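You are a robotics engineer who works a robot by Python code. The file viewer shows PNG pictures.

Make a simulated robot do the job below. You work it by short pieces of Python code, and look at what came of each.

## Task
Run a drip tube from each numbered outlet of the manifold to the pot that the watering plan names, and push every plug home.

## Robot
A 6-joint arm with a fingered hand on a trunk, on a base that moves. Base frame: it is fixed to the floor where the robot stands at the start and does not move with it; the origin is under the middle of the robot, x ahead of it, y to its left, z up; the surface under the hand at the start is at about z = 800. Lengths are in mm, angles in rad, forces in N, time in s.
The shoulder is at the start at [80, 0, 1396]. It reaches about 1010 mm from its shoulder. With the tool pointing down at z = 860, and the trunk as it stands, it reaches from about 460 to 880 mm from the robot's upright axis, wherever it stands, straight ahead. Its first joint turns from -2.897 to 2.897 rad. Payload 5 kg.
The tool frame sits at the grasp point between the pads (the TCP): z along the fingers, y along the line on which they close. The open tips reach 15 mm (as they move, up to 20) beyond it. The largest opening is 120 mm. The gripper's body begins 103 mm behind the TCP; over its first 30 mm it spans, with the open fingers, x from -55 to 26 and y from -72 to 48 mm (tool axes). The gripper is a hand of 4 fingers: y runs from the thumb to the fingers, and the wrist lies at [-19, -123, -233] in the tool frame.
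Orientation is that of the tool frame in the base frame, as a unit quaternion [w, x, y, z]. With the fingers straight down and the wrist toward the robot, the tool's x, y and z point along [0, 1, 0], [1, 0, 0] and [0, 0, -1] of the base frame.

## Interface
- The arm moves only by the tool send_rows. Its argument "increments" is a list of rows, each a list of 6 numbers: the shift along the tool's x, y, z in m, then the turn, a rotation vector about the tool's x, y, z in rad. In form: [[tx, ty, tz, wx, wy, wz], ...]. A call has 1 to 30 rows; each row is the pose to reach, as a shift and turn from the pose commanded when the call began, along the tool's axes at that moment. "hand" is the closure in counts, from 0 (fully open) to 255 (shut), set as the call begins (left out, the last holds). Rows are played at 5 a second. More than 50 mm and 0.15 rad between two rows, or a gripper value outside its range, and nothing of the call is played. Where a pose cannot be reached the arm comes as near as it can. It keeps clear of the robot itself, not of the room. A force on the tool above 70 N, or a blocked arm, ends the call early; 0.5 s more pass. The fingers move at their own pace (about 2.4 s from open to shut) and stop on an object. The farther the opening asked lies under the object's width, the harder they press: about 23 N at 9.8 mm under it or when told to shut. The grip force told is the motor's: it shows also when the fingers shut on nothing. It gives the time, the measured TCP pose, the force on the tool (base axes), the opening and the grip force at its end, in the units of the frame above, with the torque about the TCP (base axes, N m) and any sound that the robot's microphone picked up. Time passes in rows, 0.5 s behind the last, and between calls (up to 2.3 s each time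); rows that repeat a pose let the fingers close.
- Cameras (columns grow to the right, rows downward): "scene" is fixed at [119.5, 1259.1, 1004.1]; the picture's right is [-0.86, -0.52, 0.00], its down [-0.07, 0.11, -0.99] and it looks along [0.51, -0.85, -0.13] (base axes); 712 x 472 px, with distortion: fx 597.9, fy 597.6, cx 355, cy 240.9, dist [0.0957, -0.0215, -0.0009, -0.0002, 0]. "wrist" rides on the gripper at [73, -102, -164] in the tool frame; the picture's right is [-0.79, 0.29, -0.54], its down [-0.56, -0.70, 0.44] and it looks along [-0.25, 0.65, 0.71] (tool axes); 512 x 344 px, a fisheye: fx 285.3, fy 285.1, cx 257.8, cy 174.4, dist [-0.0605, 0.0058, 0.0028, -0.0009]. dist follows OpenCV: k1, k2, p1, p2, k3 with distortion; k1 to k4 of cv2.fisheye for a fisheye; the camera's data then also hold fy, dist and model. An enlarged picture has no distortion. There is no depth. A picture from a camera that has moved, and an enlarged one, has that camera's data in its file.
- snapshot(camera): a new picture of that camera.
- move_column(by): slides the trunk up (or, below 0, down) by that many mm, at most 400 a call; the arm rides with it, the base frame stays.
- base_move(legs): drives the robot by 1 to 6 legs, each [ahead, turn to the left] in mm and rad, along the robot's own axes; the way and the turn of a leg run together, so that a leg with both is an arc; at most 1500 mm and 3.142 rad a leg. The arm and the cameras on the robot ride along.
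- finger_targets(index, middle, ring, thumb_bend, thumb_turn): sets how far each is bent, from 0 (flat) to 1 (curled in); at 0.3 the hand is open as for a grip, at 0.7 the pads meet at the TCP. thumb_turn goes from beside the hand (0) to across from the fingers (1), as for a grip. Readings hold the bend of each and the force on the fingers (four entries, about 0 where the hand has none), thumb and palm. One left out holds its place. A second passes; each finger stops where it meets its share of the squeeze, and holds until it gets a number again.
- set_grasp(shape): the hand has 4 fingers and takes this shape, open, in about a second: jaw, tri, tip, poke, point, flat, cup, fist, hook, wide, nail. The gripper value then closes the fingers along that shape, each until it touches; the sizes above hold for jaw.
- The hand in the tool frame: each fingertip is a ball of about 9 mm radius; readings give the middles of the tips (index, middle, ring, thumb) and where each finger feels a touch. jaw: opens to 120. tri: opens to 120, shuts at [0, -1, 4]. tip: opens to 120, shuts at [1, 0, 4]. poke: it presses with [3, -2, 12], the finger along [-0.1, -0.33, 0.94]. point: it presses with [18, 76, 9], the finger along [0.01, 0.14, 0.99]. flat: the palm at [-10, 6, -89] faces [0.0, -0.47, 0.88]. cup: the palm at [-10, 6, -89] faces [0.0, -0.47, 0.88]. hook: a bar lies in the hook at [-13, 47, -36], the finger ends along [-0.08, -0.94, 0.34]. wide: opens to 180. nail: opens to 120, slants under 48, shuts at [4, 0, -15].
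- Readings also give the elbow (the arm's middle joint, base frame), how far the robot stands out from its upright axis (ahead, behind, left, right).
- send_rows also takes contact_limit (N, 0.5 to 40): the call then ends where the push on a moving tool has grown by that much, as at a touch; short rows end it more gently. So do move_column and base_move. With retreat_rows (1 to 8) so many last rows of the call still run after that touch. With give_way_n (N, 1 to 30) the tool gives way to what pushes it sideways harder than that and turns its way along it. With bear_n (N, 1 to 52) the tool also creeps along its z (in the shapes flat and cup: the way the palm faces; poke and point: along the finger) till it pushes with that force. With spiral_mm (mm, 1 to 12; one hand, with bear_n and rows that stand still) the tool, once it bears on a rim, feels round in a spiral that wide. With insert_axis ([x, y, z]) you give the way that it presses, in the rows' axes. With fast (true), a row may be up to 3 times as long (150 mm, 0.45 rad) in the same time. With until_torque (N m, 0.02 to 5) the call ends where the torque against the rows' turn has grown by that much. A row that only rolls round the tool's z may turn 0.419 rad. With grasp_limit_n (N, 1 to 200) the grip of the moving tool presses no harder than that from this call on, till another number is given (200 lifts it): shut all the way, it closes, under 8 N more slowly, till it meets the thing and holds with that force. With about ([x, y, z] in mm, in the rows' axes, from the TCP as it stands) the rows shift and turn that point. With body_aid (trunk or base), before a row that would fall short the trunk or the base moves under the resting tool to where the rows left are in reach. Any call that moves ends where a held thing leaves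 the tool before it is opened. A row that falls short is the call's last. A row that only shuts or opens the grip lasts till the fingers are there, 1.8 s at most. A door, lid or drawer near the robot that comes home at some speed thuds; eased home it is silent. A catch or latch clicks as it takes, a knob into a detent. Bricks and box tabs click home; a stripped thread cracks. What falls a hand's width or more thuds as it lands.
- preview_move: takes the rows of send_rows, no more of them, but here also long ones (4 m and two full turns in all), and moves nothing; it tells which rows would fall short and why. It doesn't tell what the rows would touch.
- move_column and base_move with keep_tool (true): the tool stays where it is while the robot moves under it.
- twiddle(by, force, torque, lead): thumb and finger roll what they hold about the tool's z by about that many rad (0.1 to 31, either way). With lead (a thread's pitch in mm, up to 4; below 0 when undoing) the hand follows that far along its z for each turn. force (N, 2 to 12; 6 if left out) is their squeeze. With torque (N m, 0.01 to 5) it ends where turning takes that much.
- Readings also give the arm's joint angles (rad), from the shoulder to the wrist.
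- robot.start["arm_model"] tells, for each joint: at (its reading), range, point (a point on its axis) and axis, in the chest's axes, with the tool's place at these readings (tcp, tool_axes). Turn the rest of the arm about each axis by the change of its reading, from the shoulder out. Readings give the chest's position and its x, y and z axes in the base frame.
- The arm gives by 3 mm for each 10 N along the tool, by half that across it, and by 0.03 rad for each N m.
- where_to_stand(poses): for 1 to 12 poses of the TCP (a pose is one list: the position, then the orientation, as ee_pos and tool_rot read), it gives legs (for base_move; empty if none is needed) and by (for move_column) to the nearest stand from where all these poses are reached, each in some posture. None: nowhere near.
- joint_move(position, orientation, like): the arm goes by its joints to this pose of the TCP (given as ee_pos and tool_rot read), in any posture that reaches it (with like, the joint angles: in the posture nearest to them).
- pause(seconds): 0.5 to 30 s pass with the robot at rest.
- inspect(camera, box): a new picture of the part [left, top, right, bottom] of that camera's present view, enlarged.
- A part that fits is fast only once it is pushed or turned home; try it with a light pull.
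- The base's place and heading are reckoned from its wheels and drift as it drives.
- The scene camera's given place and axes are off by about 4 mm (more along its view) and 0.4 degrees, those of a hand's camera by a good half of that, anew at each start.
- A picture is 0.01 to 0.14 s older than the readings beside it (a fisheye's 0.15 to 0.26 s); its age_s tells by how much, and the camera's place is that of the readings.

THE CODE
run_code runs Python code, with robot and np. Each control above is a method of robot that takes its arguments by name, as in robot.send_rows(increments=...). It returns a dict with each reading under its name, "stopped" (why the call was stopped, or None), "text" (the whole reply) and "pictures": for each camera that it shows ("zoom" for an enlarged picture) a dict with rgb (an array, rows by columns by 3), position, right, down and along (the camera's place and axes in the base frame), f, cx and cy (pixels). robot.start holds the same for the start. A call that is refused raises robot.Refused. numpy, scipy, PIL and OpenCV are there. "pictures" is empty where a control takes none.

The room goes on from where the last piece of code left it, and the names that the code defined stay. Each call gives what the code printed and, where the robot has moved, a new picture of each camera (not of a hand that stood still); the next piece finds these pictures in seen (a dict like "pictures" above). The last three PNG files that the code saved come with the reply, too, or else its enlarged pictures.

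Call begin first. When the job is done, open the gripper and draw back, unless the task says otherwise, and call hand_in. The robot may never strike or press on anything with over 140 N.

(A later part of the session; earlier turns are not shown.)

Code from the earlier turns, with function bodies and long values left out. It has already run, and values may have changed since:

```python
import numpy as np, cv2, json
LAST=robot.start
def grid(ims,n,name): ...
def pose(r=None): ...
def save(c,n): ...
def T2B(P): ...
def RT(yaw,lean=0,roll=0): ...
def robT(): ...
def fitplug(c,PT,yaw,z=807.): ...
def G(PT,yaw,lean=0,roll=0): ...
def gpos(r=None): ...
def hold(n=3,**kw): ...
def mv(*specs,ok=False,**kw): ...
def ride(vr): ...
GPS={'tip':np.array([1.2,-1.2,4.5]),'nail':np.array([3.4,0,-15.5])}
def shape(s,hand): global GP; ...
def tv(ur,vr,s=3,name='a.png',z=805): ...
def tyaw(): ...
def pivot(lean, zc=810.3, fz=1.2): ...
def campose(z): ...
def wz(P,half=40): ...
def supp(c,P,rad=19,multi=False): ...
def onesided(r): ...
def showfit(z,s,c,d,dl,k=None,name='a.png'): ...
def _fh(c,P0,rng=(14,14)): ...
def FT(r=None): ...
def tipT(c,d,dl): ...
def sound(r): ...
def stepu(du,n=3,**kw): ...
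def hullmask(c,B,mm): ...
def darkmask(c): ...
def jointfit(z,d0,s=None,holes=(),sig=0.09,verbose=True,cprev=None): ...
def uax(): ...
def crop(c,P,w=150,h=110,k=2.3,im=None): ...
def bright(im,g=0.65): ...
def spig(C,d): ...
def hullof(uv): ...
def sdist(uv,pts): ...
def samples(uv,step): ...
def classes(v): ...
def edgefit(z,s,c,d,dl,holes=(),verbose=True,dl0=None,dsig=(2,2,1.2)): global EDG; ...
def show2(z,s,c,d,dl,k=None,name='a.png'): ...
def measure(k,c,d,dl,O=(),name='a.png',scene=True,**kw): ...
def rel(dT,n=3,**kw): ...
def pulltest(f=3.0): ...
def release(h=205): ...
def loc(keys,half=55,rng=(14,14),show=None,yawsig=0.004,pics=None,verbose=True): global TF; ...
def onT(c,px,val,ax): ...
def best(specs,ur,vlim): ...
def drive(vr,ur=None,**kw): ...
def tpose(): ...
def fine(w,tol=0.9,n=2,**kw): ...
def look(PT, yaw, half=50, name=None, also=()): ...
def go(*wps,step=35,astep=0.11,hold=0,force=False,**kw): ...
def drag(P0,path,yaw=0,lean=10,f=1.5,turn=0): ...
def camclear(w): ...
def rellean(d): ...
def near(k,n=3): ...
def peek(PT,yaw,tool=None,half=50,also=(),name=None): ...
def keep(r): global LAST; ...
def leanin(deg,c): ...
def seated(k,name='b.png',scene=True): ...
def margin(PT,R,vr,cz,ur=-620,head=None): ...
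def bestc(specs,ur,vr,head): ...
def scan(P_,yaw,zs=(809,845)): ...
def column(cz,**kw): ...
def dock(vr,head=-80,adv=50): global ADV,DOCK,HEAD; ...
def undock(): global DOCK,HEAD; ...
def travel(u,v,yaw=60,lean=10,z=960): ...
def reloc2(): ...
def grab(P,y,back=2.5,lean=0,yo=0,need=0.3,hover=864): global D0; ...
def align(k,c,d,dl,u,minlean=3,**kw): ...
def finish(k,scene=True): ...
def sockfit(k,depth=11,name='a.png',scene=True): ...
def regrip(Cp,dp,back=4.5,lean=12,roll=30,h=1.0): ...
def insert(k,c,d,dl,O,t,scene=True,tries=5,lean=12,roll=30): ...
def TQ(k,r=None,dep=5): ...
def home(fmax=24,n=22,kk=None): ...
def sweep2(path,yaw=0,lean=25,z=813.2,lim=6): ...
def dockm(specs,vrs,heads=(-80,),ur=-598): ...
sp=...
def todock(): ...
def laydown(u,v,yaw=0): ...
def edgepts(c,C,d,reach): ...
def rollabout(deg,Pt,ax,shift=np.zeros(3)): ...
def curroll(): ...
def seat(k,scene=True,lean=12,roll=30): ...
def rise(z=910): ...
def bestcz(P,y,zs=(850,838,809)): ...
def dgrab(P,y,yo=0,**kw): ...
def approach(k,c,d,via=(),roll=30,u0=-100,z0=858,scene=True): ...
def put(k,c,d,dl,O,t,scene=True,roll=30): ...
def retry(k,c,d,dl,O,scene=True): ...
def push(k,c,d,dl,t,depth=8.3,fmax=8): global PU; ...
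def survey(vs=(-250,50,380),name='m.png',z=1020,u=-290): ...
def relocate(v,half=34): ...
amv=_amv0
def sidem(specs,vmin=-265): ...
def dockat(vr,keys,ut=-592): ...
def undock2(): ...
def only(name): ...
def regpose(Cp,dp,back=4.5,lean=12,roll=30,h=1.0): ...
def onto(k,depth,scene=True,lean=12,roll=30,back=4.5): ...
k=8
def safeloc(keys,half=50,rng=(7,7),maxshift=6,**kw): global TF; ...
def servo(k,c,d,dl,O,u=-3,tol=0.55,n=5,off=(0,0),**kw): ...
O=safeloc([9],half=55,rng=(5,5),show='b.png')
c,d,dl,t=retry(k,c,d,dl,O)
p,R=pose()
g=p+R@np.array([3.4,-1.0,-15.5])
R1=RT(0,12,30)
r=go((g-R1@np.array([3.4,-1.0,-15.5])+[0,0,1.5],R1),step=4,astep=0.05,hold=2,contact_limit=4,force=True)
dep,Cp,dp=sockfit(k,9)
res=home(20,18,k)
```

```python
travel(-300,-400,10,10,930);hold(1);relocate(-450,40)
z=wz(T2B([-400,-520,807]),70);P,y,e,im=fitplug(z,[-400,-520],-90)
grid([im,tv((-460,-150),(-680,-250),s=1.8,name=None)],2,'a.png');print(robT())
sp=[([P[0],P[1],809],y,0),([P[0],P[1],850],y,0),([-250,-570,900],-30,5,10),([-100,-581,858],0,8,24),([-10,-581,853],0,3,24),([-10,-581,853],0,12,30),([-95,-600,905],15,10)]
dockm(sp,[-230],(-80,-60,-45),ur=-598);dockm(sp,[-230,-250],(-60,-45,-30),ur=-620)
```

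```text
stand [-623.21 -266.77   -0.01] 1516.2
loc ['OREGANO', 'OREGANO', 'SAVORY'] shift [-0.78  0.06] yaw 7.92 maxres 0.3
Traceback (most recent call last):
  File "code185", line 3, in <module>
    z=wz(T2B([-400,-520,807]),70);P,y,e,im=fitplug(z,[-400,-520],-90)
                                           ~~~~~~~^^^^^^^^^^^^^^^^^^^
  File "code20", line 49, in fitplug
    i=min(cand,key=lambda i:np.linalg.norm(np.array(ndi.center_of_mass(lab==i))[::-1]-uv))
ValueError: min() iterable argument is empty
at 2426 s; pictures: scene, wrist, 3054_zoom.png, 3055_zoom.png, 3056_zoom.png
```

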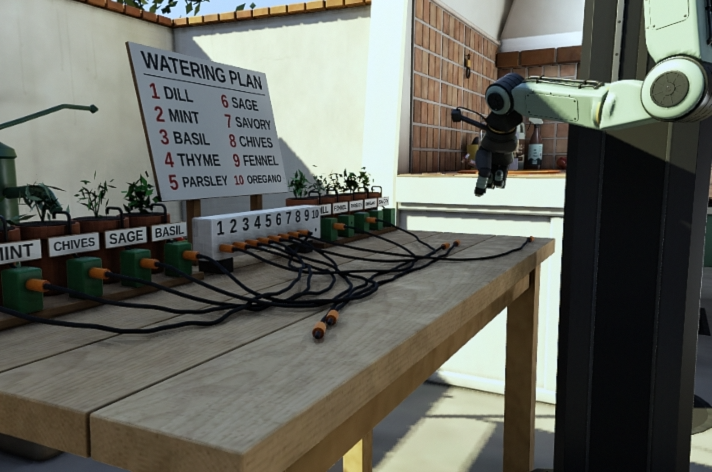

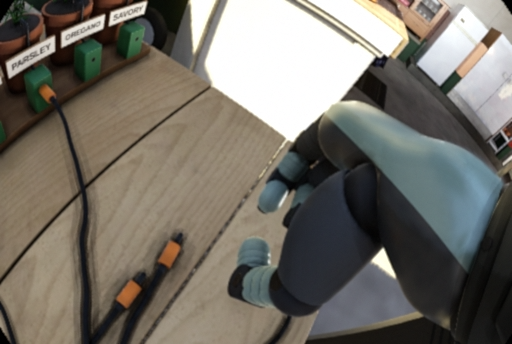

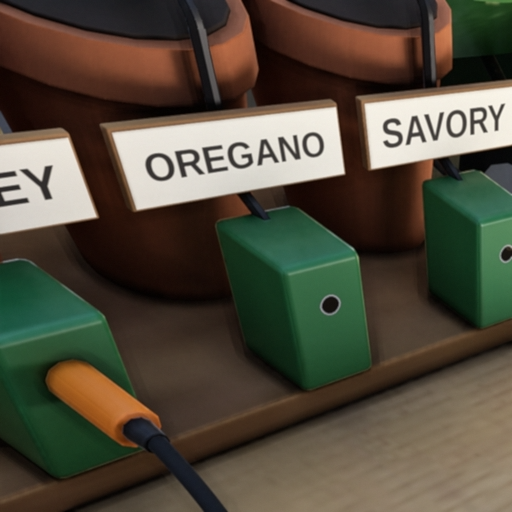

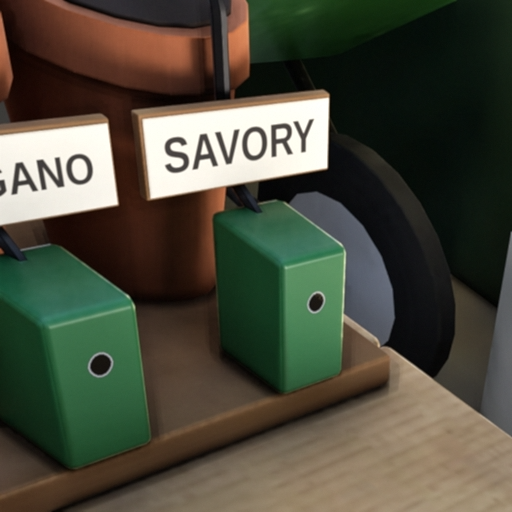

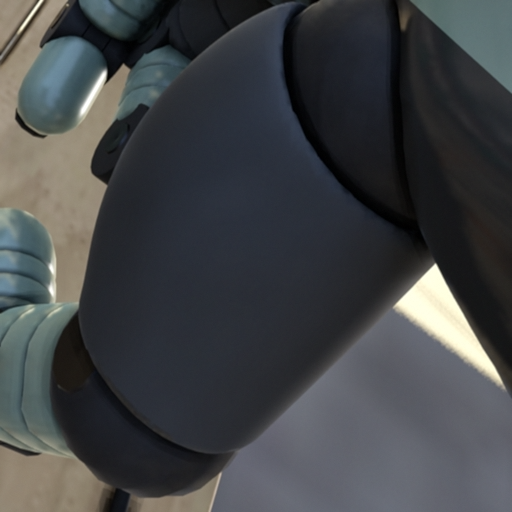

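```python
amv(([-385,-390,905],-25,8),hold=2,need=0.2)
z=wz(T2B([-400,-515,807]),70)
try: P,y,e,im=fitplug(z,[-400,-515],-90)
except Exception as ex: print(ex);im=z['rgb']
grid([im,tv((-470,-200),(-680,-300),s=1.9,name=None)],2,'a.png');print(robT())
sp=[([P[0],P[1],809],y,0),([P[0],P[1],850],y,0),([-250,-570,900],-30,5,10),([-100,-581,858],0,8,24),([-10,-581,853],0,3,24),([-10,-581,853],0,12,30),([-95,-600,905],15,10)]
dockm(sp,[-230],(-80,-60,-45),ur=-598);dockm(sp,[-230,-250],(-60,-45,-30),ur=-620)
```

```text
plug [-394.87 -542.93  807.  ] yaw -90.2 rms 0.84
[-622.23 -266.29   -0.06]
-80 -230 best each [2.9 1.7 3.  3.  3.  3.  3. ] cz [1560 1560 1470 1390 1360 1350 1400]
-60 -230 best each [2.9 2.  3.  3.  3.  3.  3. ] cz [1550 1560 1460 1380 1340 1330 1400]
-45 -230 best each [2.6 2.1 3.  3.  3.  3.  3. ] cz [1540 1560 1450 1360 1320 1310 1390]
-60 -230 best each [2.5 1.9 3.  3.  3.  3.  3. ] cz [1540 1560 1460 1370 1330 1320 1390]
-60 -250 best each [2.6 1.6 3.  3.  3.  3.  3. ] cz [1560 1560 1470 1380 1340 1330 1390]
-45 -230 best each [2.4 2.1 3.  3.  2.7 3.  3. ] cz [1530 1560 1450 1360 1290 1300 1380]
-45 -250 best each [2.5 1.8 3.  3.  2.9 3.  3. ] cz [1540 1560 1460 1370 1310 1310 1390]
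-30 -230 best each [2.3 2.3 3.  3.  2.4 2.7 3. ] cz [1520 1560 1450 1340 1250 1260 1370]
-30 -250 best each [2.3 2.  3.  3.  2.5 2.9 3. ] cz [1530 1560 1460 1350 1280 1280 1380]
at 2428 s; pictures: scene, wrist, a.png
```

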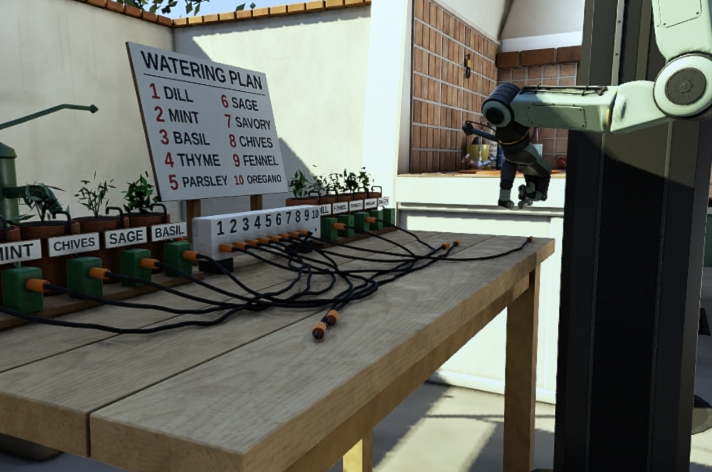

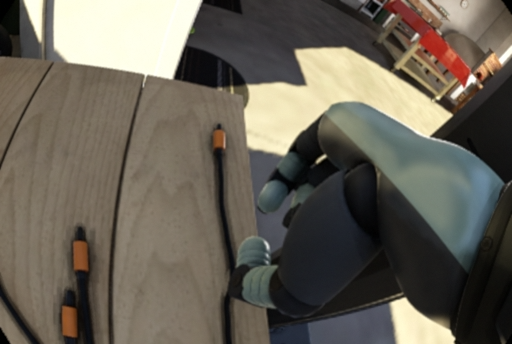

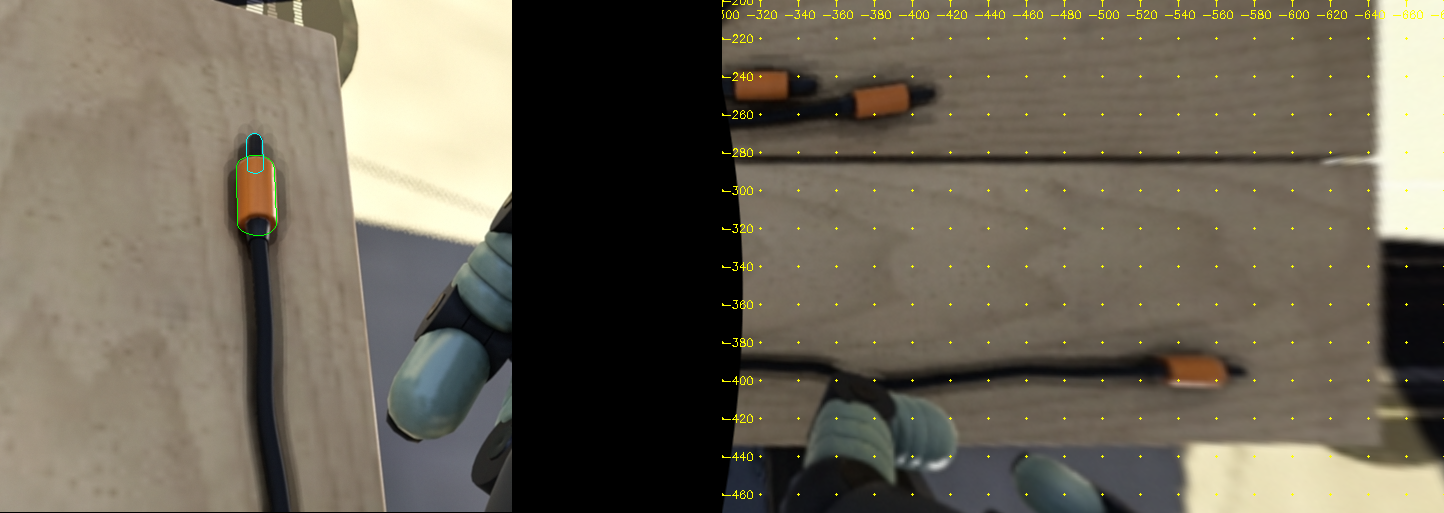

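```python
PR,yR=np.array([-394.,-548.]),-90.
amv(([-280,-330,930],10,10))
dockat(-230,['FENNEL','OREGANO'],ut=-604)
amv(([-230,-470,895],-30,5),([-380,-520,868],-75,0),need=0.3,hold=2)
z=wz(T2B([*PR,807]),50);P,y,e,im=fitplug(z,PR,yR);save(im,'a.png')
c,d,y=grab(P,y,hover=856)
print(gpos(),LAST['joint angles']);only('g.png')
```

```text
dock None [-607.1  -227.91  -78.1 ] [-169.6  -284.71  949.96]
loc ['FENNEL', 'OREGANO', 'SAVORY'] shift [2.6 4.2] yaw 8.67 maxres 0.8
loc ['FENNEL', 'OREGANO', 'SAVORY'] shift [-0.43  0.46] yaw 8.62 maxres 0.2
[-604.06 -221.63  -78.45]
plug [-395.69 -537.26  807.  ] yaw -90.1 rms 0.32
plug [-395.75 -538.44  807.  ] yaw -90.4 rms 0.16
bear [809.88 811.02] [-0.36, 0.4, 1.5] [3.2, 0.1, 0.0, 0.1, 0.0, 0.1]
shut 9.3 4.7 [810.33 811.39] [-0.49, -0.35, 2.46]
edge: plug-tips [-1.65  1.02  4.29] ahead -2.1 rel -3.3/-11.0 | yaw -79.3 pitch 3.3 tipT [-390.66 -566.47  832.07] dl [0. 0. 0.] n [(69, 41)] cost 9.8
held 6.2 23.4
[-396.39 -536.39  834.5 ] [1.089, 0.056, 0.0, 1.456, -0.508, -1.908, 2.187]
at 2468 s; pictures: scene, wrist, c.png
```

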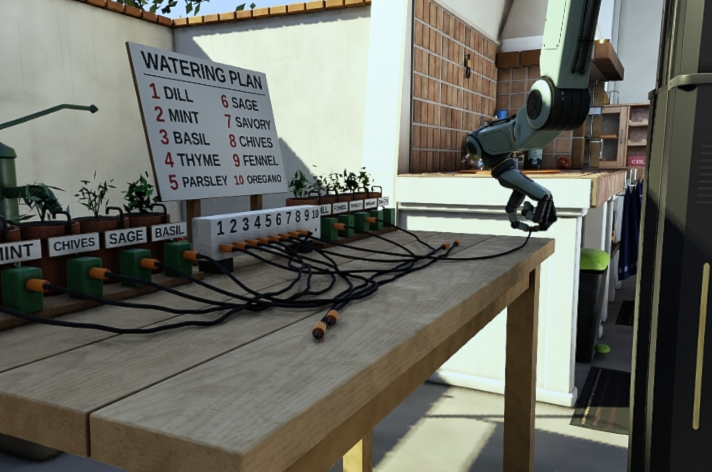

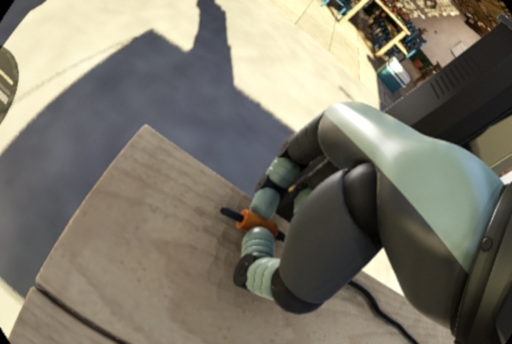

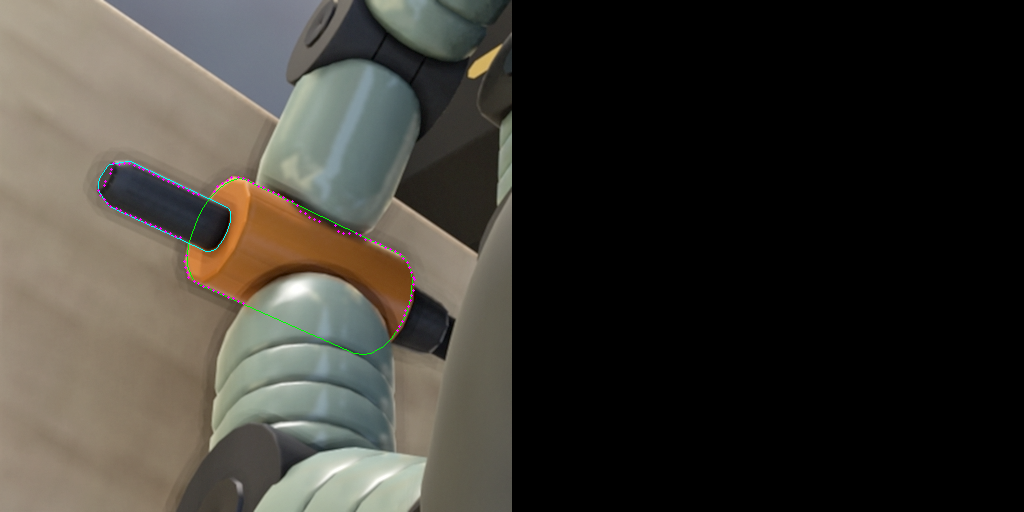

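```python
k='SAVORY'
amv(([-385,-542,865],-80,3,2),([-300,-565,945],-50,7,8),([-180,-582,940],-22,8,14),([-115,-581,885],-6,7,20),step=22,astep=0.08,need=0.2)
print(FT(),LAST['opening'])
c,d,dl,O,t=approach(k,c,d,via=[],roll=24,u0=-95);print(FT());only('a.png')
```

```text
[-0.1   0.01 -0.3 ] 6.3
stand [-604.06 -221.63  -78.45] 1440.4
loc ['SAVORY'] shift [ 0.16 -1.03] yaw 8.62 maxres 0.0
edge: plug-tips [-0.26  0.38  4.13] ahead -0.4 rel -1.9/-2.7 | yaw -1.8 pitch 10.4 tipT [ -65.37 -577.24  861.27] dl [ 0.01 -0.09 -0.37] n [(66, 44), (46, 36)] cost 16.1
edge: plug-tips [ 0.1  -0.25  3.42] ahead -0.0 rel -2.4/-3.1 | yaw 0.5 pitch 5.2 tipT [  -7.   -580.34  852.13] dl [-0.49 -0.37 -0.48] n [(65, 42), (23, 38)] cost 16.6
tip err [-2.64 -0.34 -0.42] dir [0.37 4.98] open 5.5
[-0.21 -0.13 -0.5 ]
at 2481 s; pictures: scene, wrist, c.png
```

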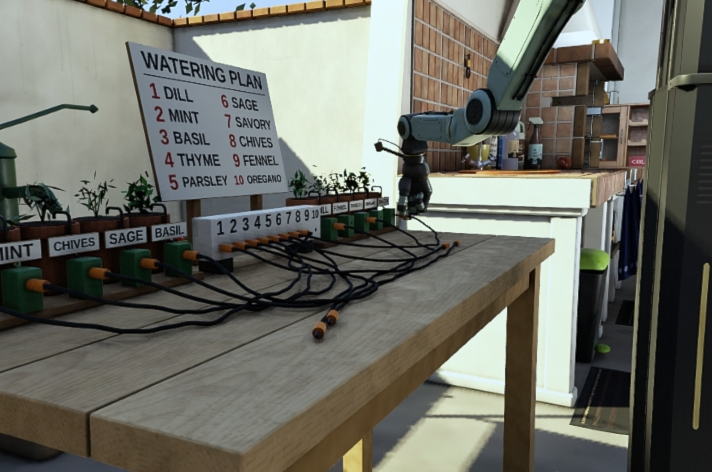

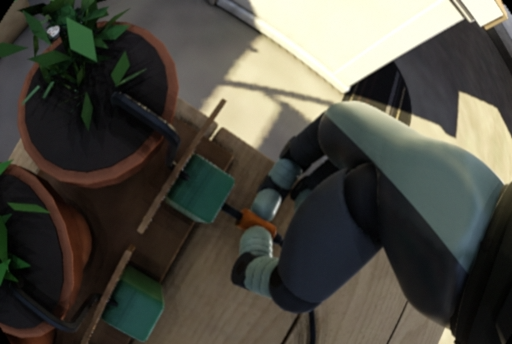

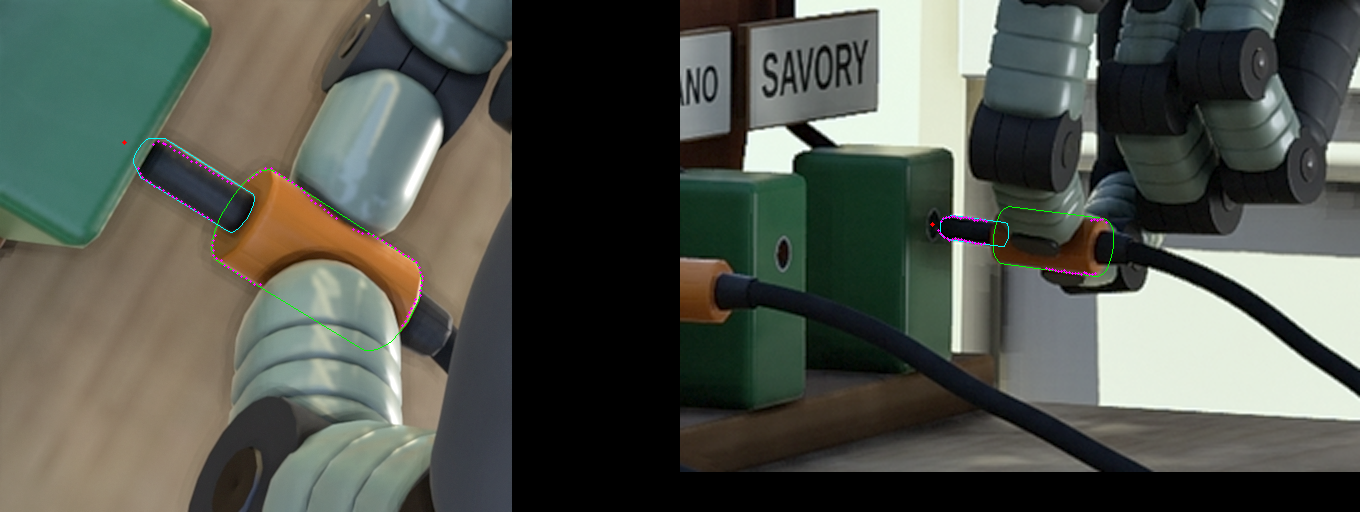

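```python
c,d,dl,t=retry(k,c,d,dl,O)
res=put(k,c,d,dl,O,t)
if res=='snap': only('b.png')
```

```text
edge: plug-tips [ 0.09 -0.23  3.51] ahead -0.0 rel -2.1/-2.7 | yaw 0.3 pitch 4.8 tipT [  -2.58 -581.36  850.85] dl [-0.46 -0.28 -0.17] n [(67, 38), (25, 35)] cost 17.0
tip err [-2.88 -0.38 -0.44] dir [0.34 5.03] open 5.5
-1.3:0.4(0.3,-0.1) 0.2:1.1(0.4,0.2) 1.0:1.8(1.1,0.9) 3.7:1.9(1.4,1.6) 3.5:2.3(1.2,2.5) 4.6:4.9(0.9,1.4) 5.0:6.1(0.2,1.4) 9.9:5.0(-0.8,0.6) [-5.01 -0.78  0.64]
parked 9.914154443982472
SAVORY depth 10.0 yaw -1.6 pitch 5.5 dl [-1.56  0.21  0.32] [79, 22]
regrip 6.9 23.4 [-1.14 -0.87  0.15]
4.2(-0.5,0.3|50,-48) 6.5(-0.9,-0.8|57,-30) 8.9(-1.8,0.2|82,-27) 9.0(-1.2,-0.9|55,-30) 10.7(-2.6,0.1|89,-25) 12.3(-1.9,-0.8|95,-48) 10.0(-2.6,-3.0|41,3) ['heard: snap']
snap
pull [ 3.64 -4.19 -3.02] []
loc ['OREGANO'] shift [-1.82 -0.07] yaw 8.62 maxres 0.0
holds True
at 2514 s; pictures: scene, wrist, c.png
```

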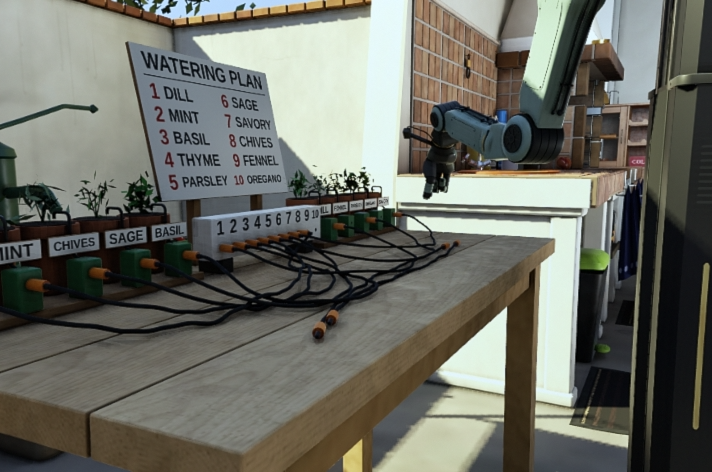

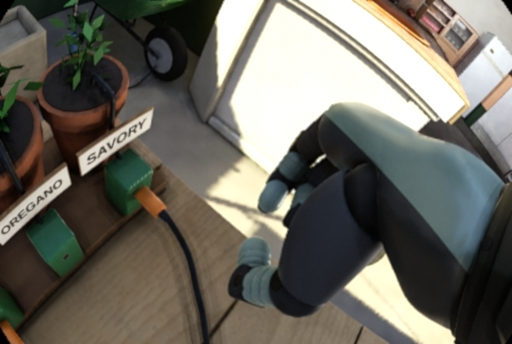

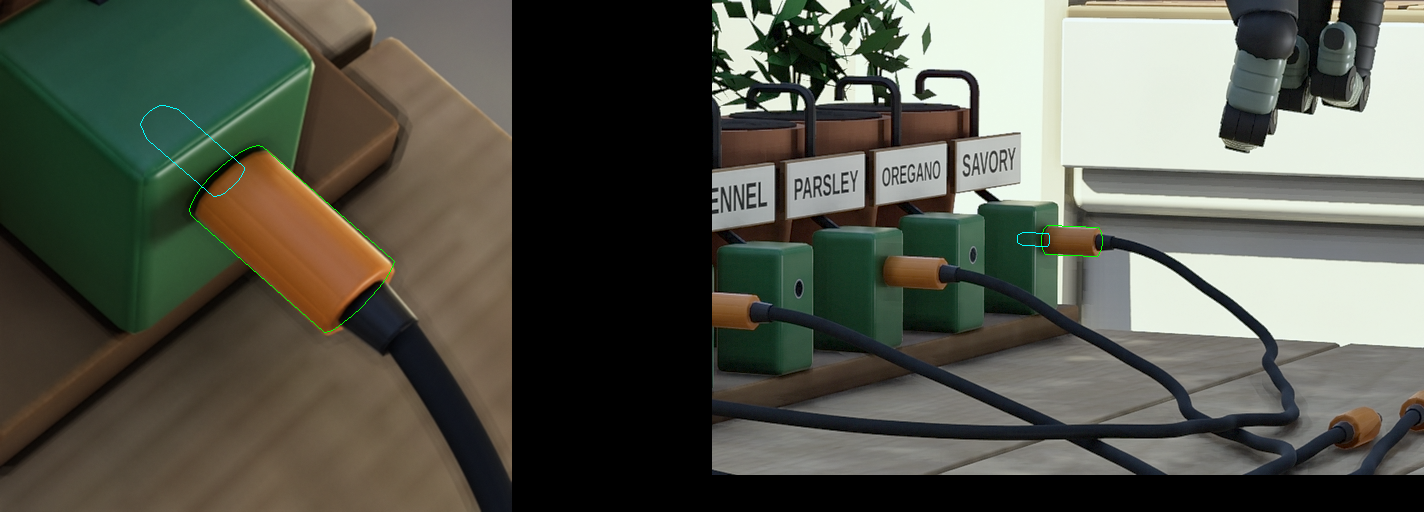

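```python
undock2()
safeloc([9,'FENNEL'],half=42,rng=(12,12),maxshift=14,yawsig=0.03)
cs=survey(vs=(-340,-120,110,340))
```

```text
stand [-602.25 -220.79  -78.45] 1399.7
undock None [-621.14 -225.32    1.02] [-169.54 -240.19  949.55]
loc [9, 10, 'FENNEL'] shift [ 0.48 -0.52] yaw 8.33 maxres 0.3
loc ['FENNEL', 'OREGANO'] shift [-0.52 -0.67] yaw 8.39 maxres 0.1
loc [9, 10, 9, 10] shift [1.18 6.33] yaw 8.39 maxres 0.1
no socket in view
no socket in view
at 2545 s; pictures: scene, wrist, m.png
```

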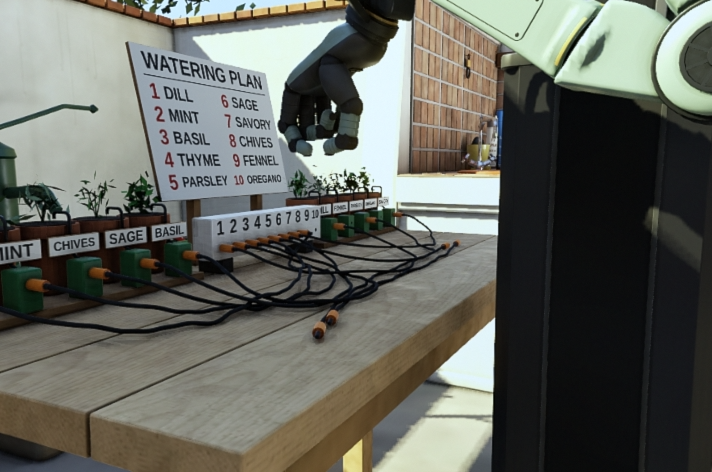

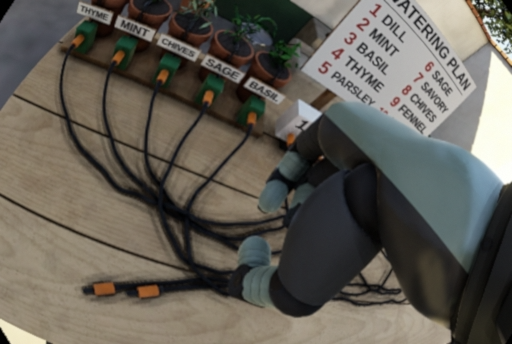

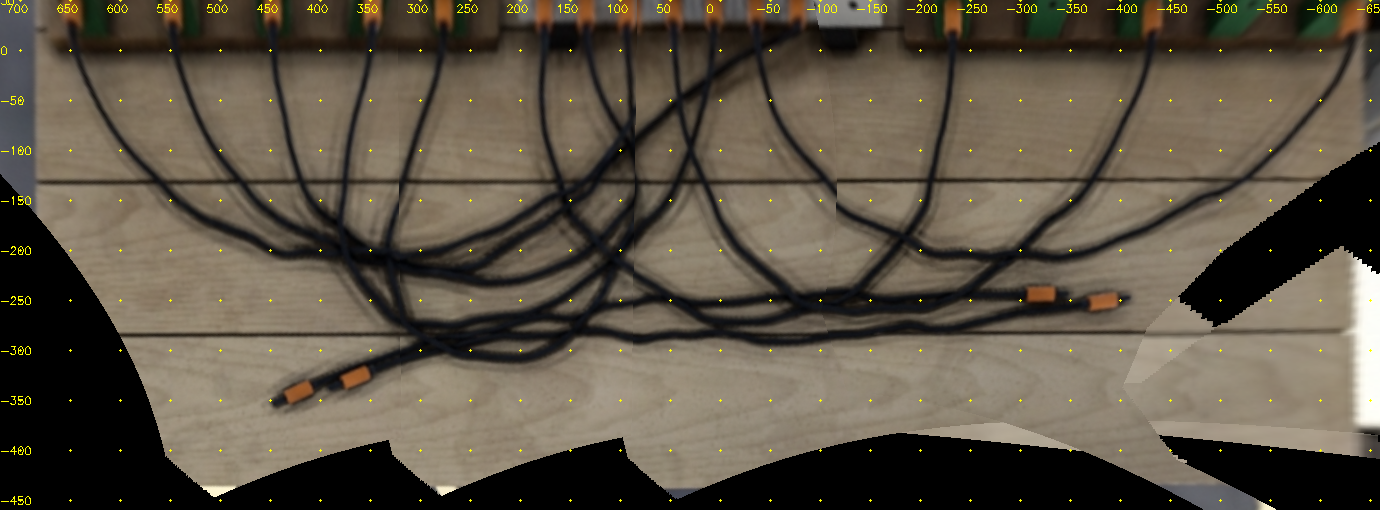

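```python
shape('tip',250)
amv(([-270,250,950],65,8));drive(-60,keep_tool=True)
amv(([-270,40,915],60,10),hold=2);relocate(40,42)
tv((-340,-150),(-10,230),s=3.6,name='a.png');print(robT())
```

```text
loc [9, 10] shift [2.03 0.83] yaw 8.4 maxres 0.2
[-622.75  -61.98   -0.37]
at 2564 s; pictures: scene, wrist, a.png
```

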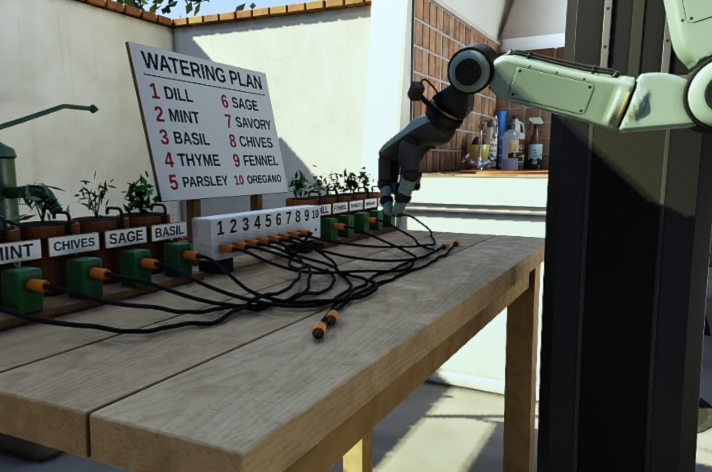

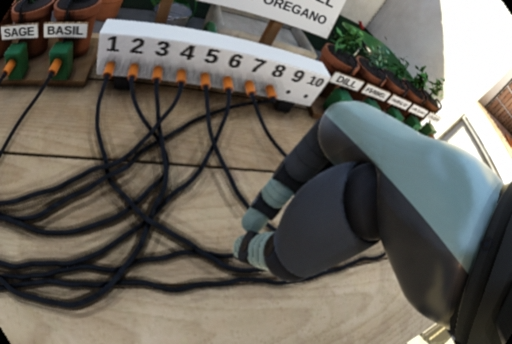

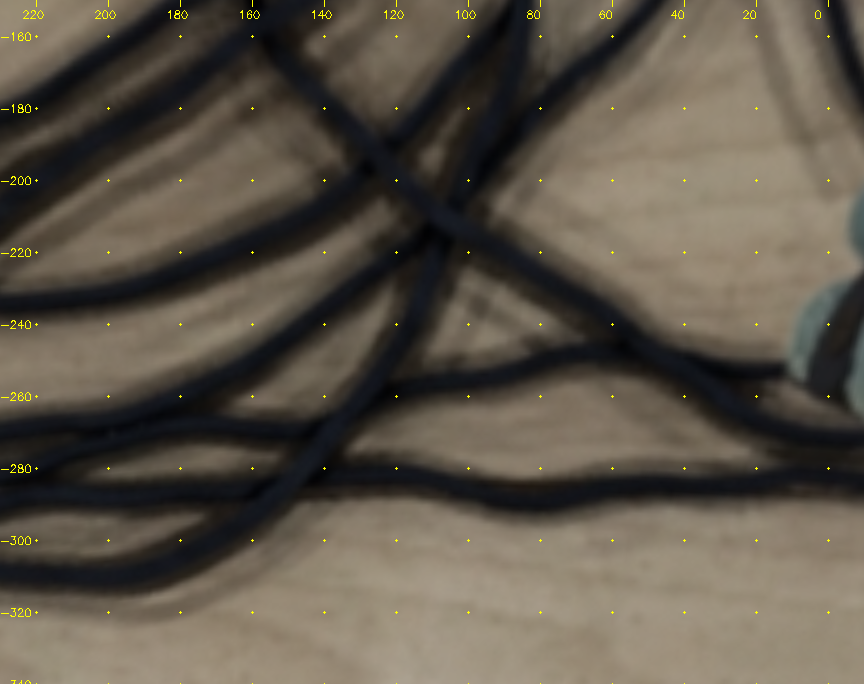

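```python
keep(robot.set_grasp(shape='poke'));hold(2);print(LAST['fingertips'],LAST['opening'])
GPS['poke']=np.array(LAST['fingertips'][0]);GP=GPS['poke']
def poke(path,yaw=20,lean=10,roll=15,z=811.3,lim=5):
    P0=path[0]
    amv(([P0[0]-5,P0[1],875],yaw,lean,roll),([P0[0],P0[1],840],yaw,lean,roll),also=[([*P,z],yaw,lean,roll) for P in path],hold=2);fine(G([*P0,840],yaw,lean,roll),1.0)
    r=mv(([*P0,z+1],yaw,lean,roll),step=5,contact_limit=3,hold=1,ok=True)
    if gpos()[2]>z+3.5: print('stopped high',gpos(),FT());rel([0,0,45],0,step=15);return False
    p,R=pose();r=go((p-[0,0,max(0.2,gpos()[2]-z)],R),hold=3);print('from',gpos(),r['mean force'])
    if r['mean force'][2]>1.5: p,R=pose();go((p+[0,0,1],R),hold=1)
    p,R=pose();r=go(*[(p+T2B([*P,0])-T2B([*P0,0]),R) for P in path[1:]],step=5,contact_limit=lim);print('to',gpos(),r['force'],r['stopped'])
    d=T2B([*path[-1],0])-T2B([*path[-2],0]);p,R=pose();d=d/np.linalg.norm(d);go((p-3*d+[0,0,4],R),(p-3*d+[0,0,55],R),step=20);return True
poke([(-240,97),(-290,98),(-372,105)])
amv(([-300,20,990],70,0),hold=2)
tv((-440,-150),(-250,450),s=1.8,name='a.png')
```

```text
[[4.8, 0.1, 2.6], [-10.4, -4.3, -55.6], [-33.0, -8.0, -66.0], [8.6, -3.5, -49.3]] 0.0
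stand [-621.59   29.33   -0.31] 1481.5
from [-239.67   95.92  811.32] [0.37, 0.16, 1.14]
STOPPED stopped in row 25: the force on the tool changed by as much as was asked; the commanded pose now lies on the row's line, as far along as the tool got
to [-351.2   103.8   812.05] [0.1, 1.3, 1.5] stopped in row 25: the force on the tool changed by as much as was asked; the commanded pose now lies on the row's line, as far along as the tool got
at 2584 s; pictures: scene, wrist, a.png
```

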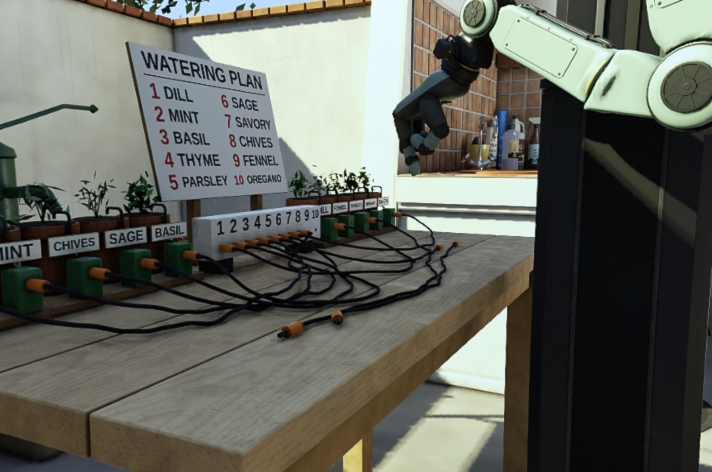

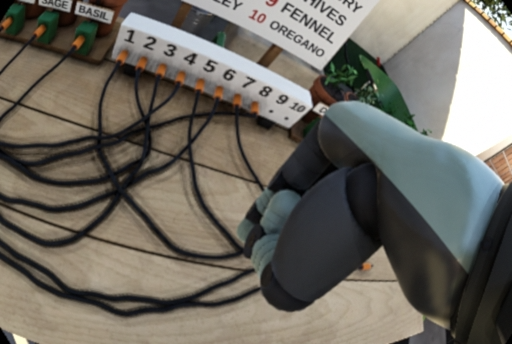

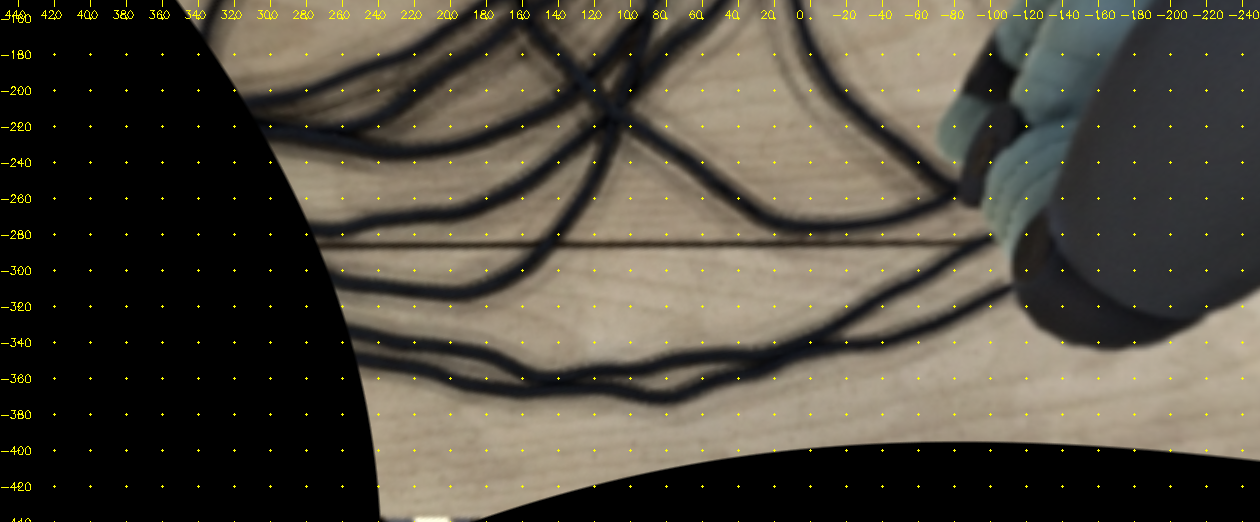

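```python
cs=survey(vs=(-330,-150,60,260),u=-320)
z=wz(T2B([-330,380,807]),80);save(z['rgb'],'a.png')
```

```text
stand [-626.01 -244.87   -0.54] 1528.8
no socket in view
stand [-628.5  -205.58   -0.31] 1509.7
no socket in view
loc [9, 10, 9, 10] shift [-1.49 -1.4 ] yaw 8.43 maxres 0.2
loc ['FENNEL', 9, 10] shift [0.45 1.1 ] yaw 8.88 maxres 0.6
at 2609 s; pictures: scene, wrist, m.png, a.png
```

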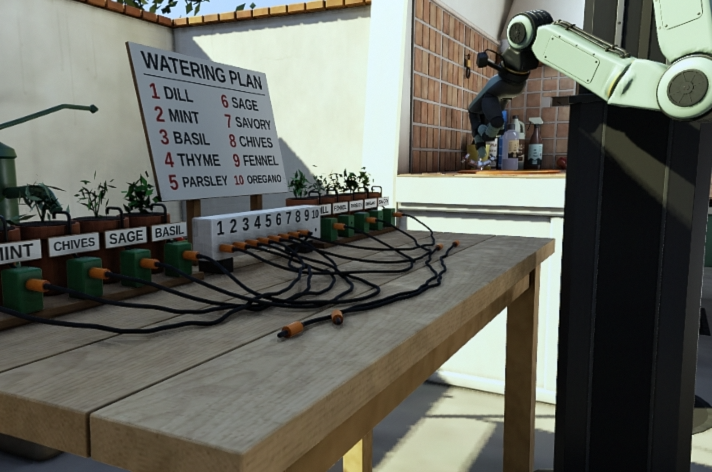

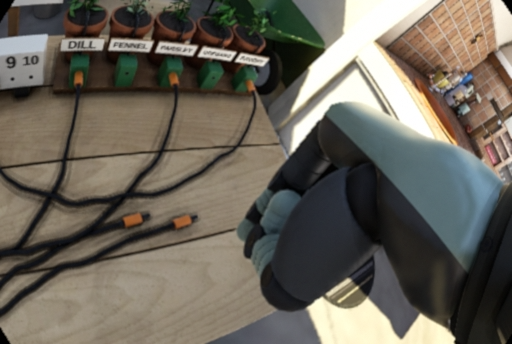

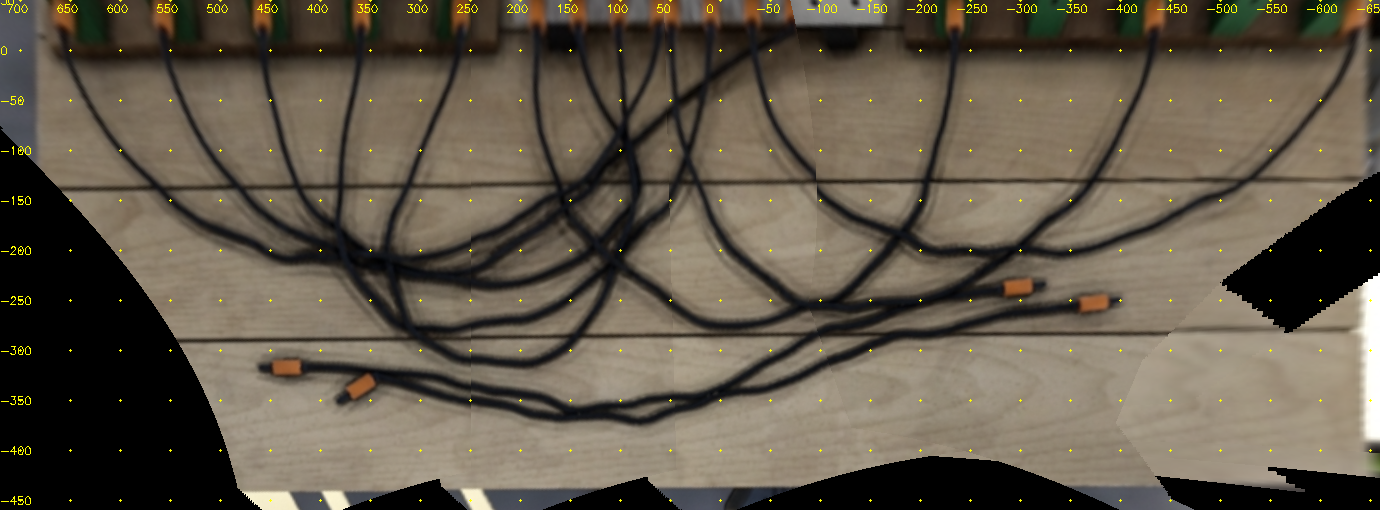

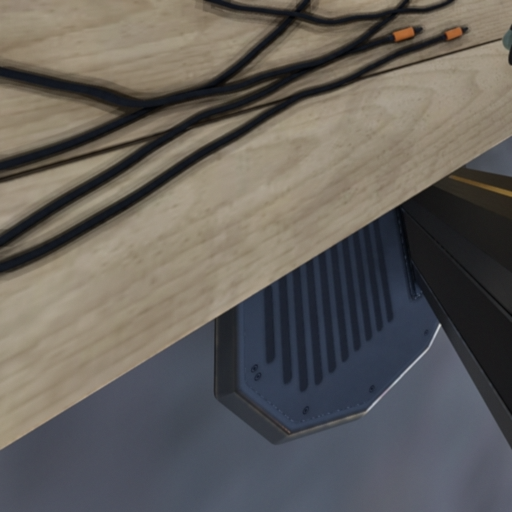

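```python
amv(([-300,-120,930],40,10),hold=2);safeloc([9,10],half=40,rng=(10,10),maxshift=10)
poke([(-287,-50),(-335,-85)])
poke([(-284,-150),(-345,-215)])
amv(([-380,10,905],65,10),hold=2,need=0.2)
grid([wz(T2B([-360,140,807]),45)['rgb'],wz(T2B([-350,20,807]),45)['rgb']],2,'a.png')
amv(([-330,-290,950],45,5),hold=2,need=0.2)
tv((-440,-150),(-460,0),s=2,name='b.png')
```

```text
stand [-622.79 -225.89   -0.62] 1492.0
loc [9, 10, 9, 10] shift [1.39 1.23] yaw 8.87 maxres 0.1
from [-288.57  -50.16  810.71] [0.21, -0.2, 1.02]
to [-336.05  -83.94  813.32] [0.4, 0.8, 0.2] None
from [-285.22 -149.87  810.69] [-0.37, -0.77, 2.84]
to [-346.43 -215.2   812.49] [-0.3, 0.5, -0.1] None
stand [-620.45 -143.79   -0.61] 1558.1
stand [-622.15  -85.94   -0.78] 1558.7
stand [-620.88 -185.43   -0.78] 1558.6
stand [-620.49 -247.73   -1.01] 1559.6
at 2652 s; pictures: scene, wrist, a.png, b.png
```

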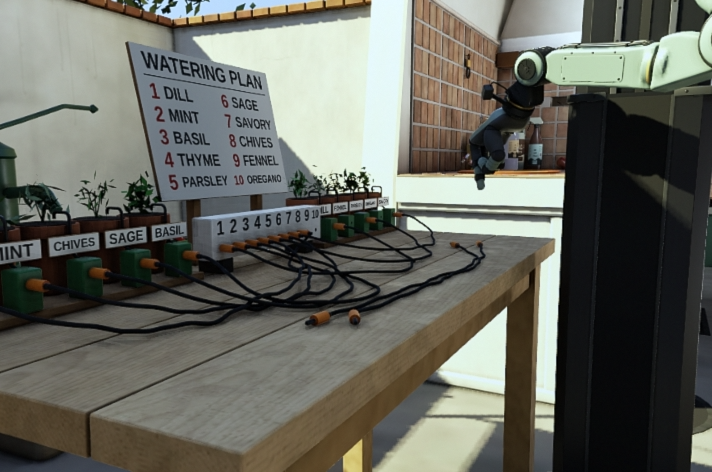

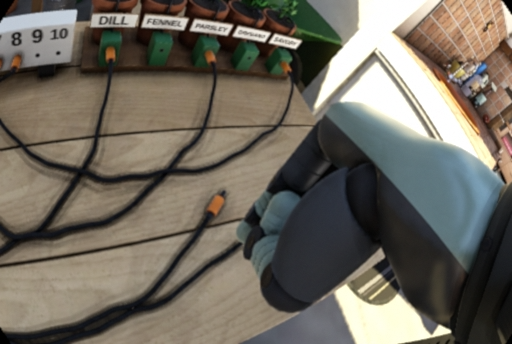

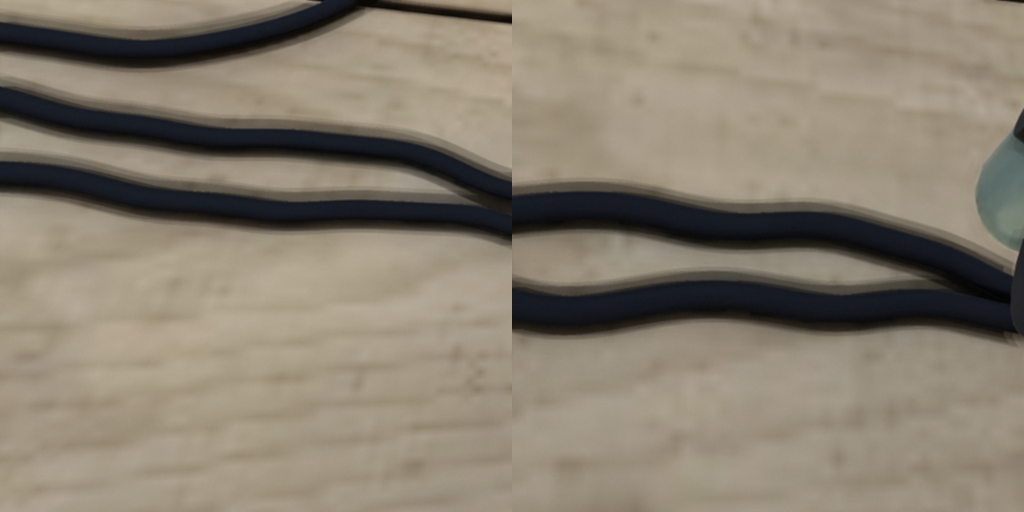

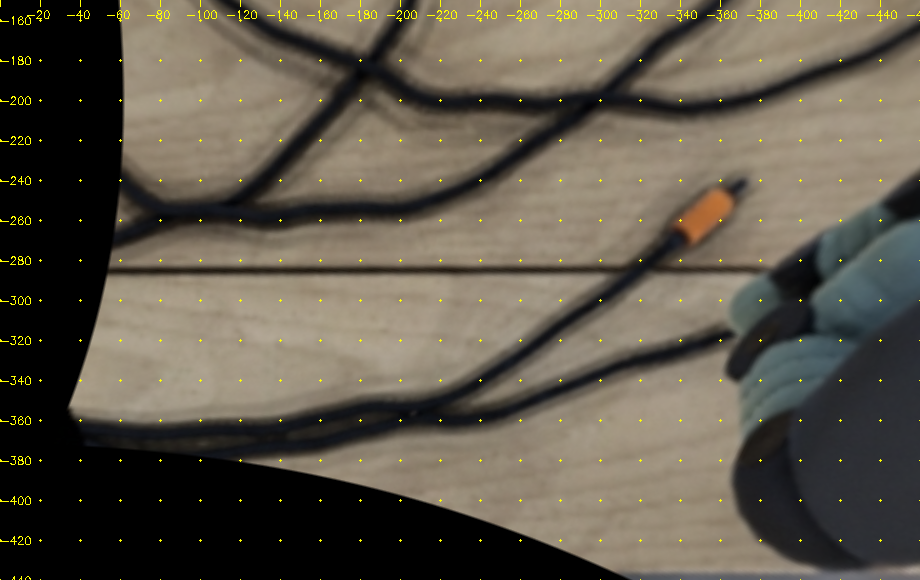

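```python
shape('nail',205)
amv(([-230,-150,960],60,8),hold=1);safeloc([9,10],half=40,rng=(10,10),maxshift=10)
ride(10);amv(([-340,310,910],65,8),hold=2,need=0.3)
z=wz(T2B([-325,370,807]),70);P,y,e,im=fitplug(z,[-318,385],85)
grid([im,tv((-440,-220),(220,480),s=2.3,name=None)],2,'a.png');print(robT())
```

```text
loc [9, 10, 9, 10] shift [1.7  0.43] yaw 8.89 maxres 0.2
stand [-624.16  -82.39   -0.69] 1559.3
plug [-317.56  372.96  807.  ] yaw 85.7 rms 0.32
[-624.16  -82.39   -0.69]
at 2665 s; pictures: scene, wrist, a.png
```

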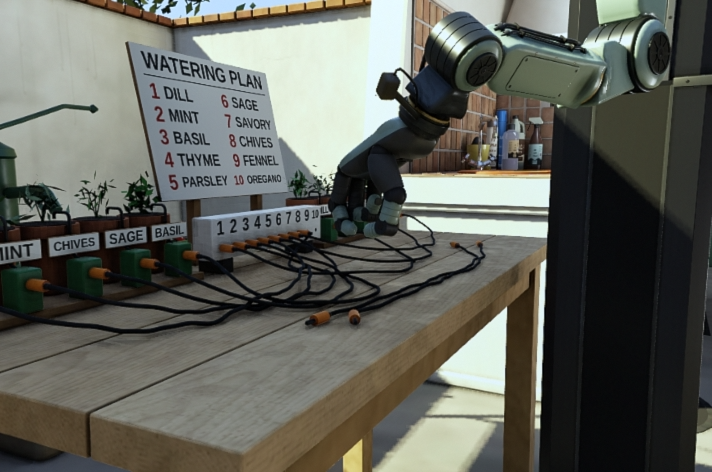

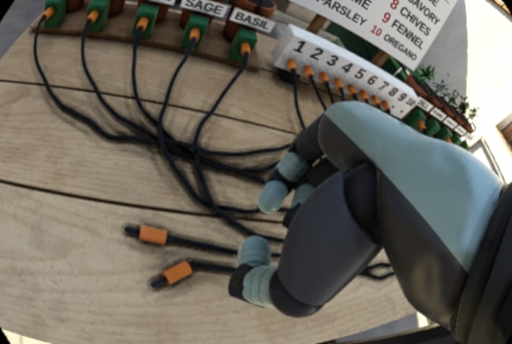

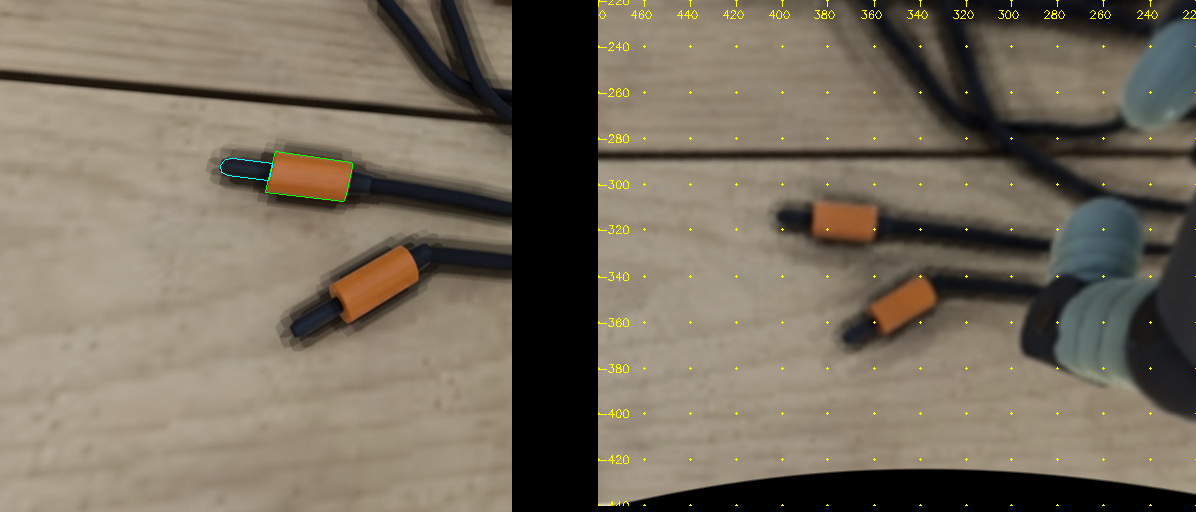

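```python
def pokeshape():
    global GP
    keep(robot.set_grasp(shape='poke'));GP=GPS['poke'];hold(1)
pokeshape()
poke([(-333,316),(-377,318)],yaw=45,lean=8,roll=15)
rel([0,0,35],0);shape('nail',205)
amv(([-350,310,910],65,8),hold=2,need=0.3)
z=wz(T2B([-340,360,807]),80);P,y,e,im=fitplug(z,[-317,373],85)
grid([im,tv((-440,-220),(220,480),s=2.3,name=None)],2,'a.png');print(robT())
```

```text
from [-331.81  316.06  811.04] [0.37, -0.27, 0.05]
to [-376.36  317.87  810.95] [0.8, -0.2, -0.7] None
plug [-316.37  374.09  807.  ] yaw 85.5 rms 0.33
[-624.14  -82.29   -0.69]
at 2682 s; pictures: scene, wrist, a.png
```

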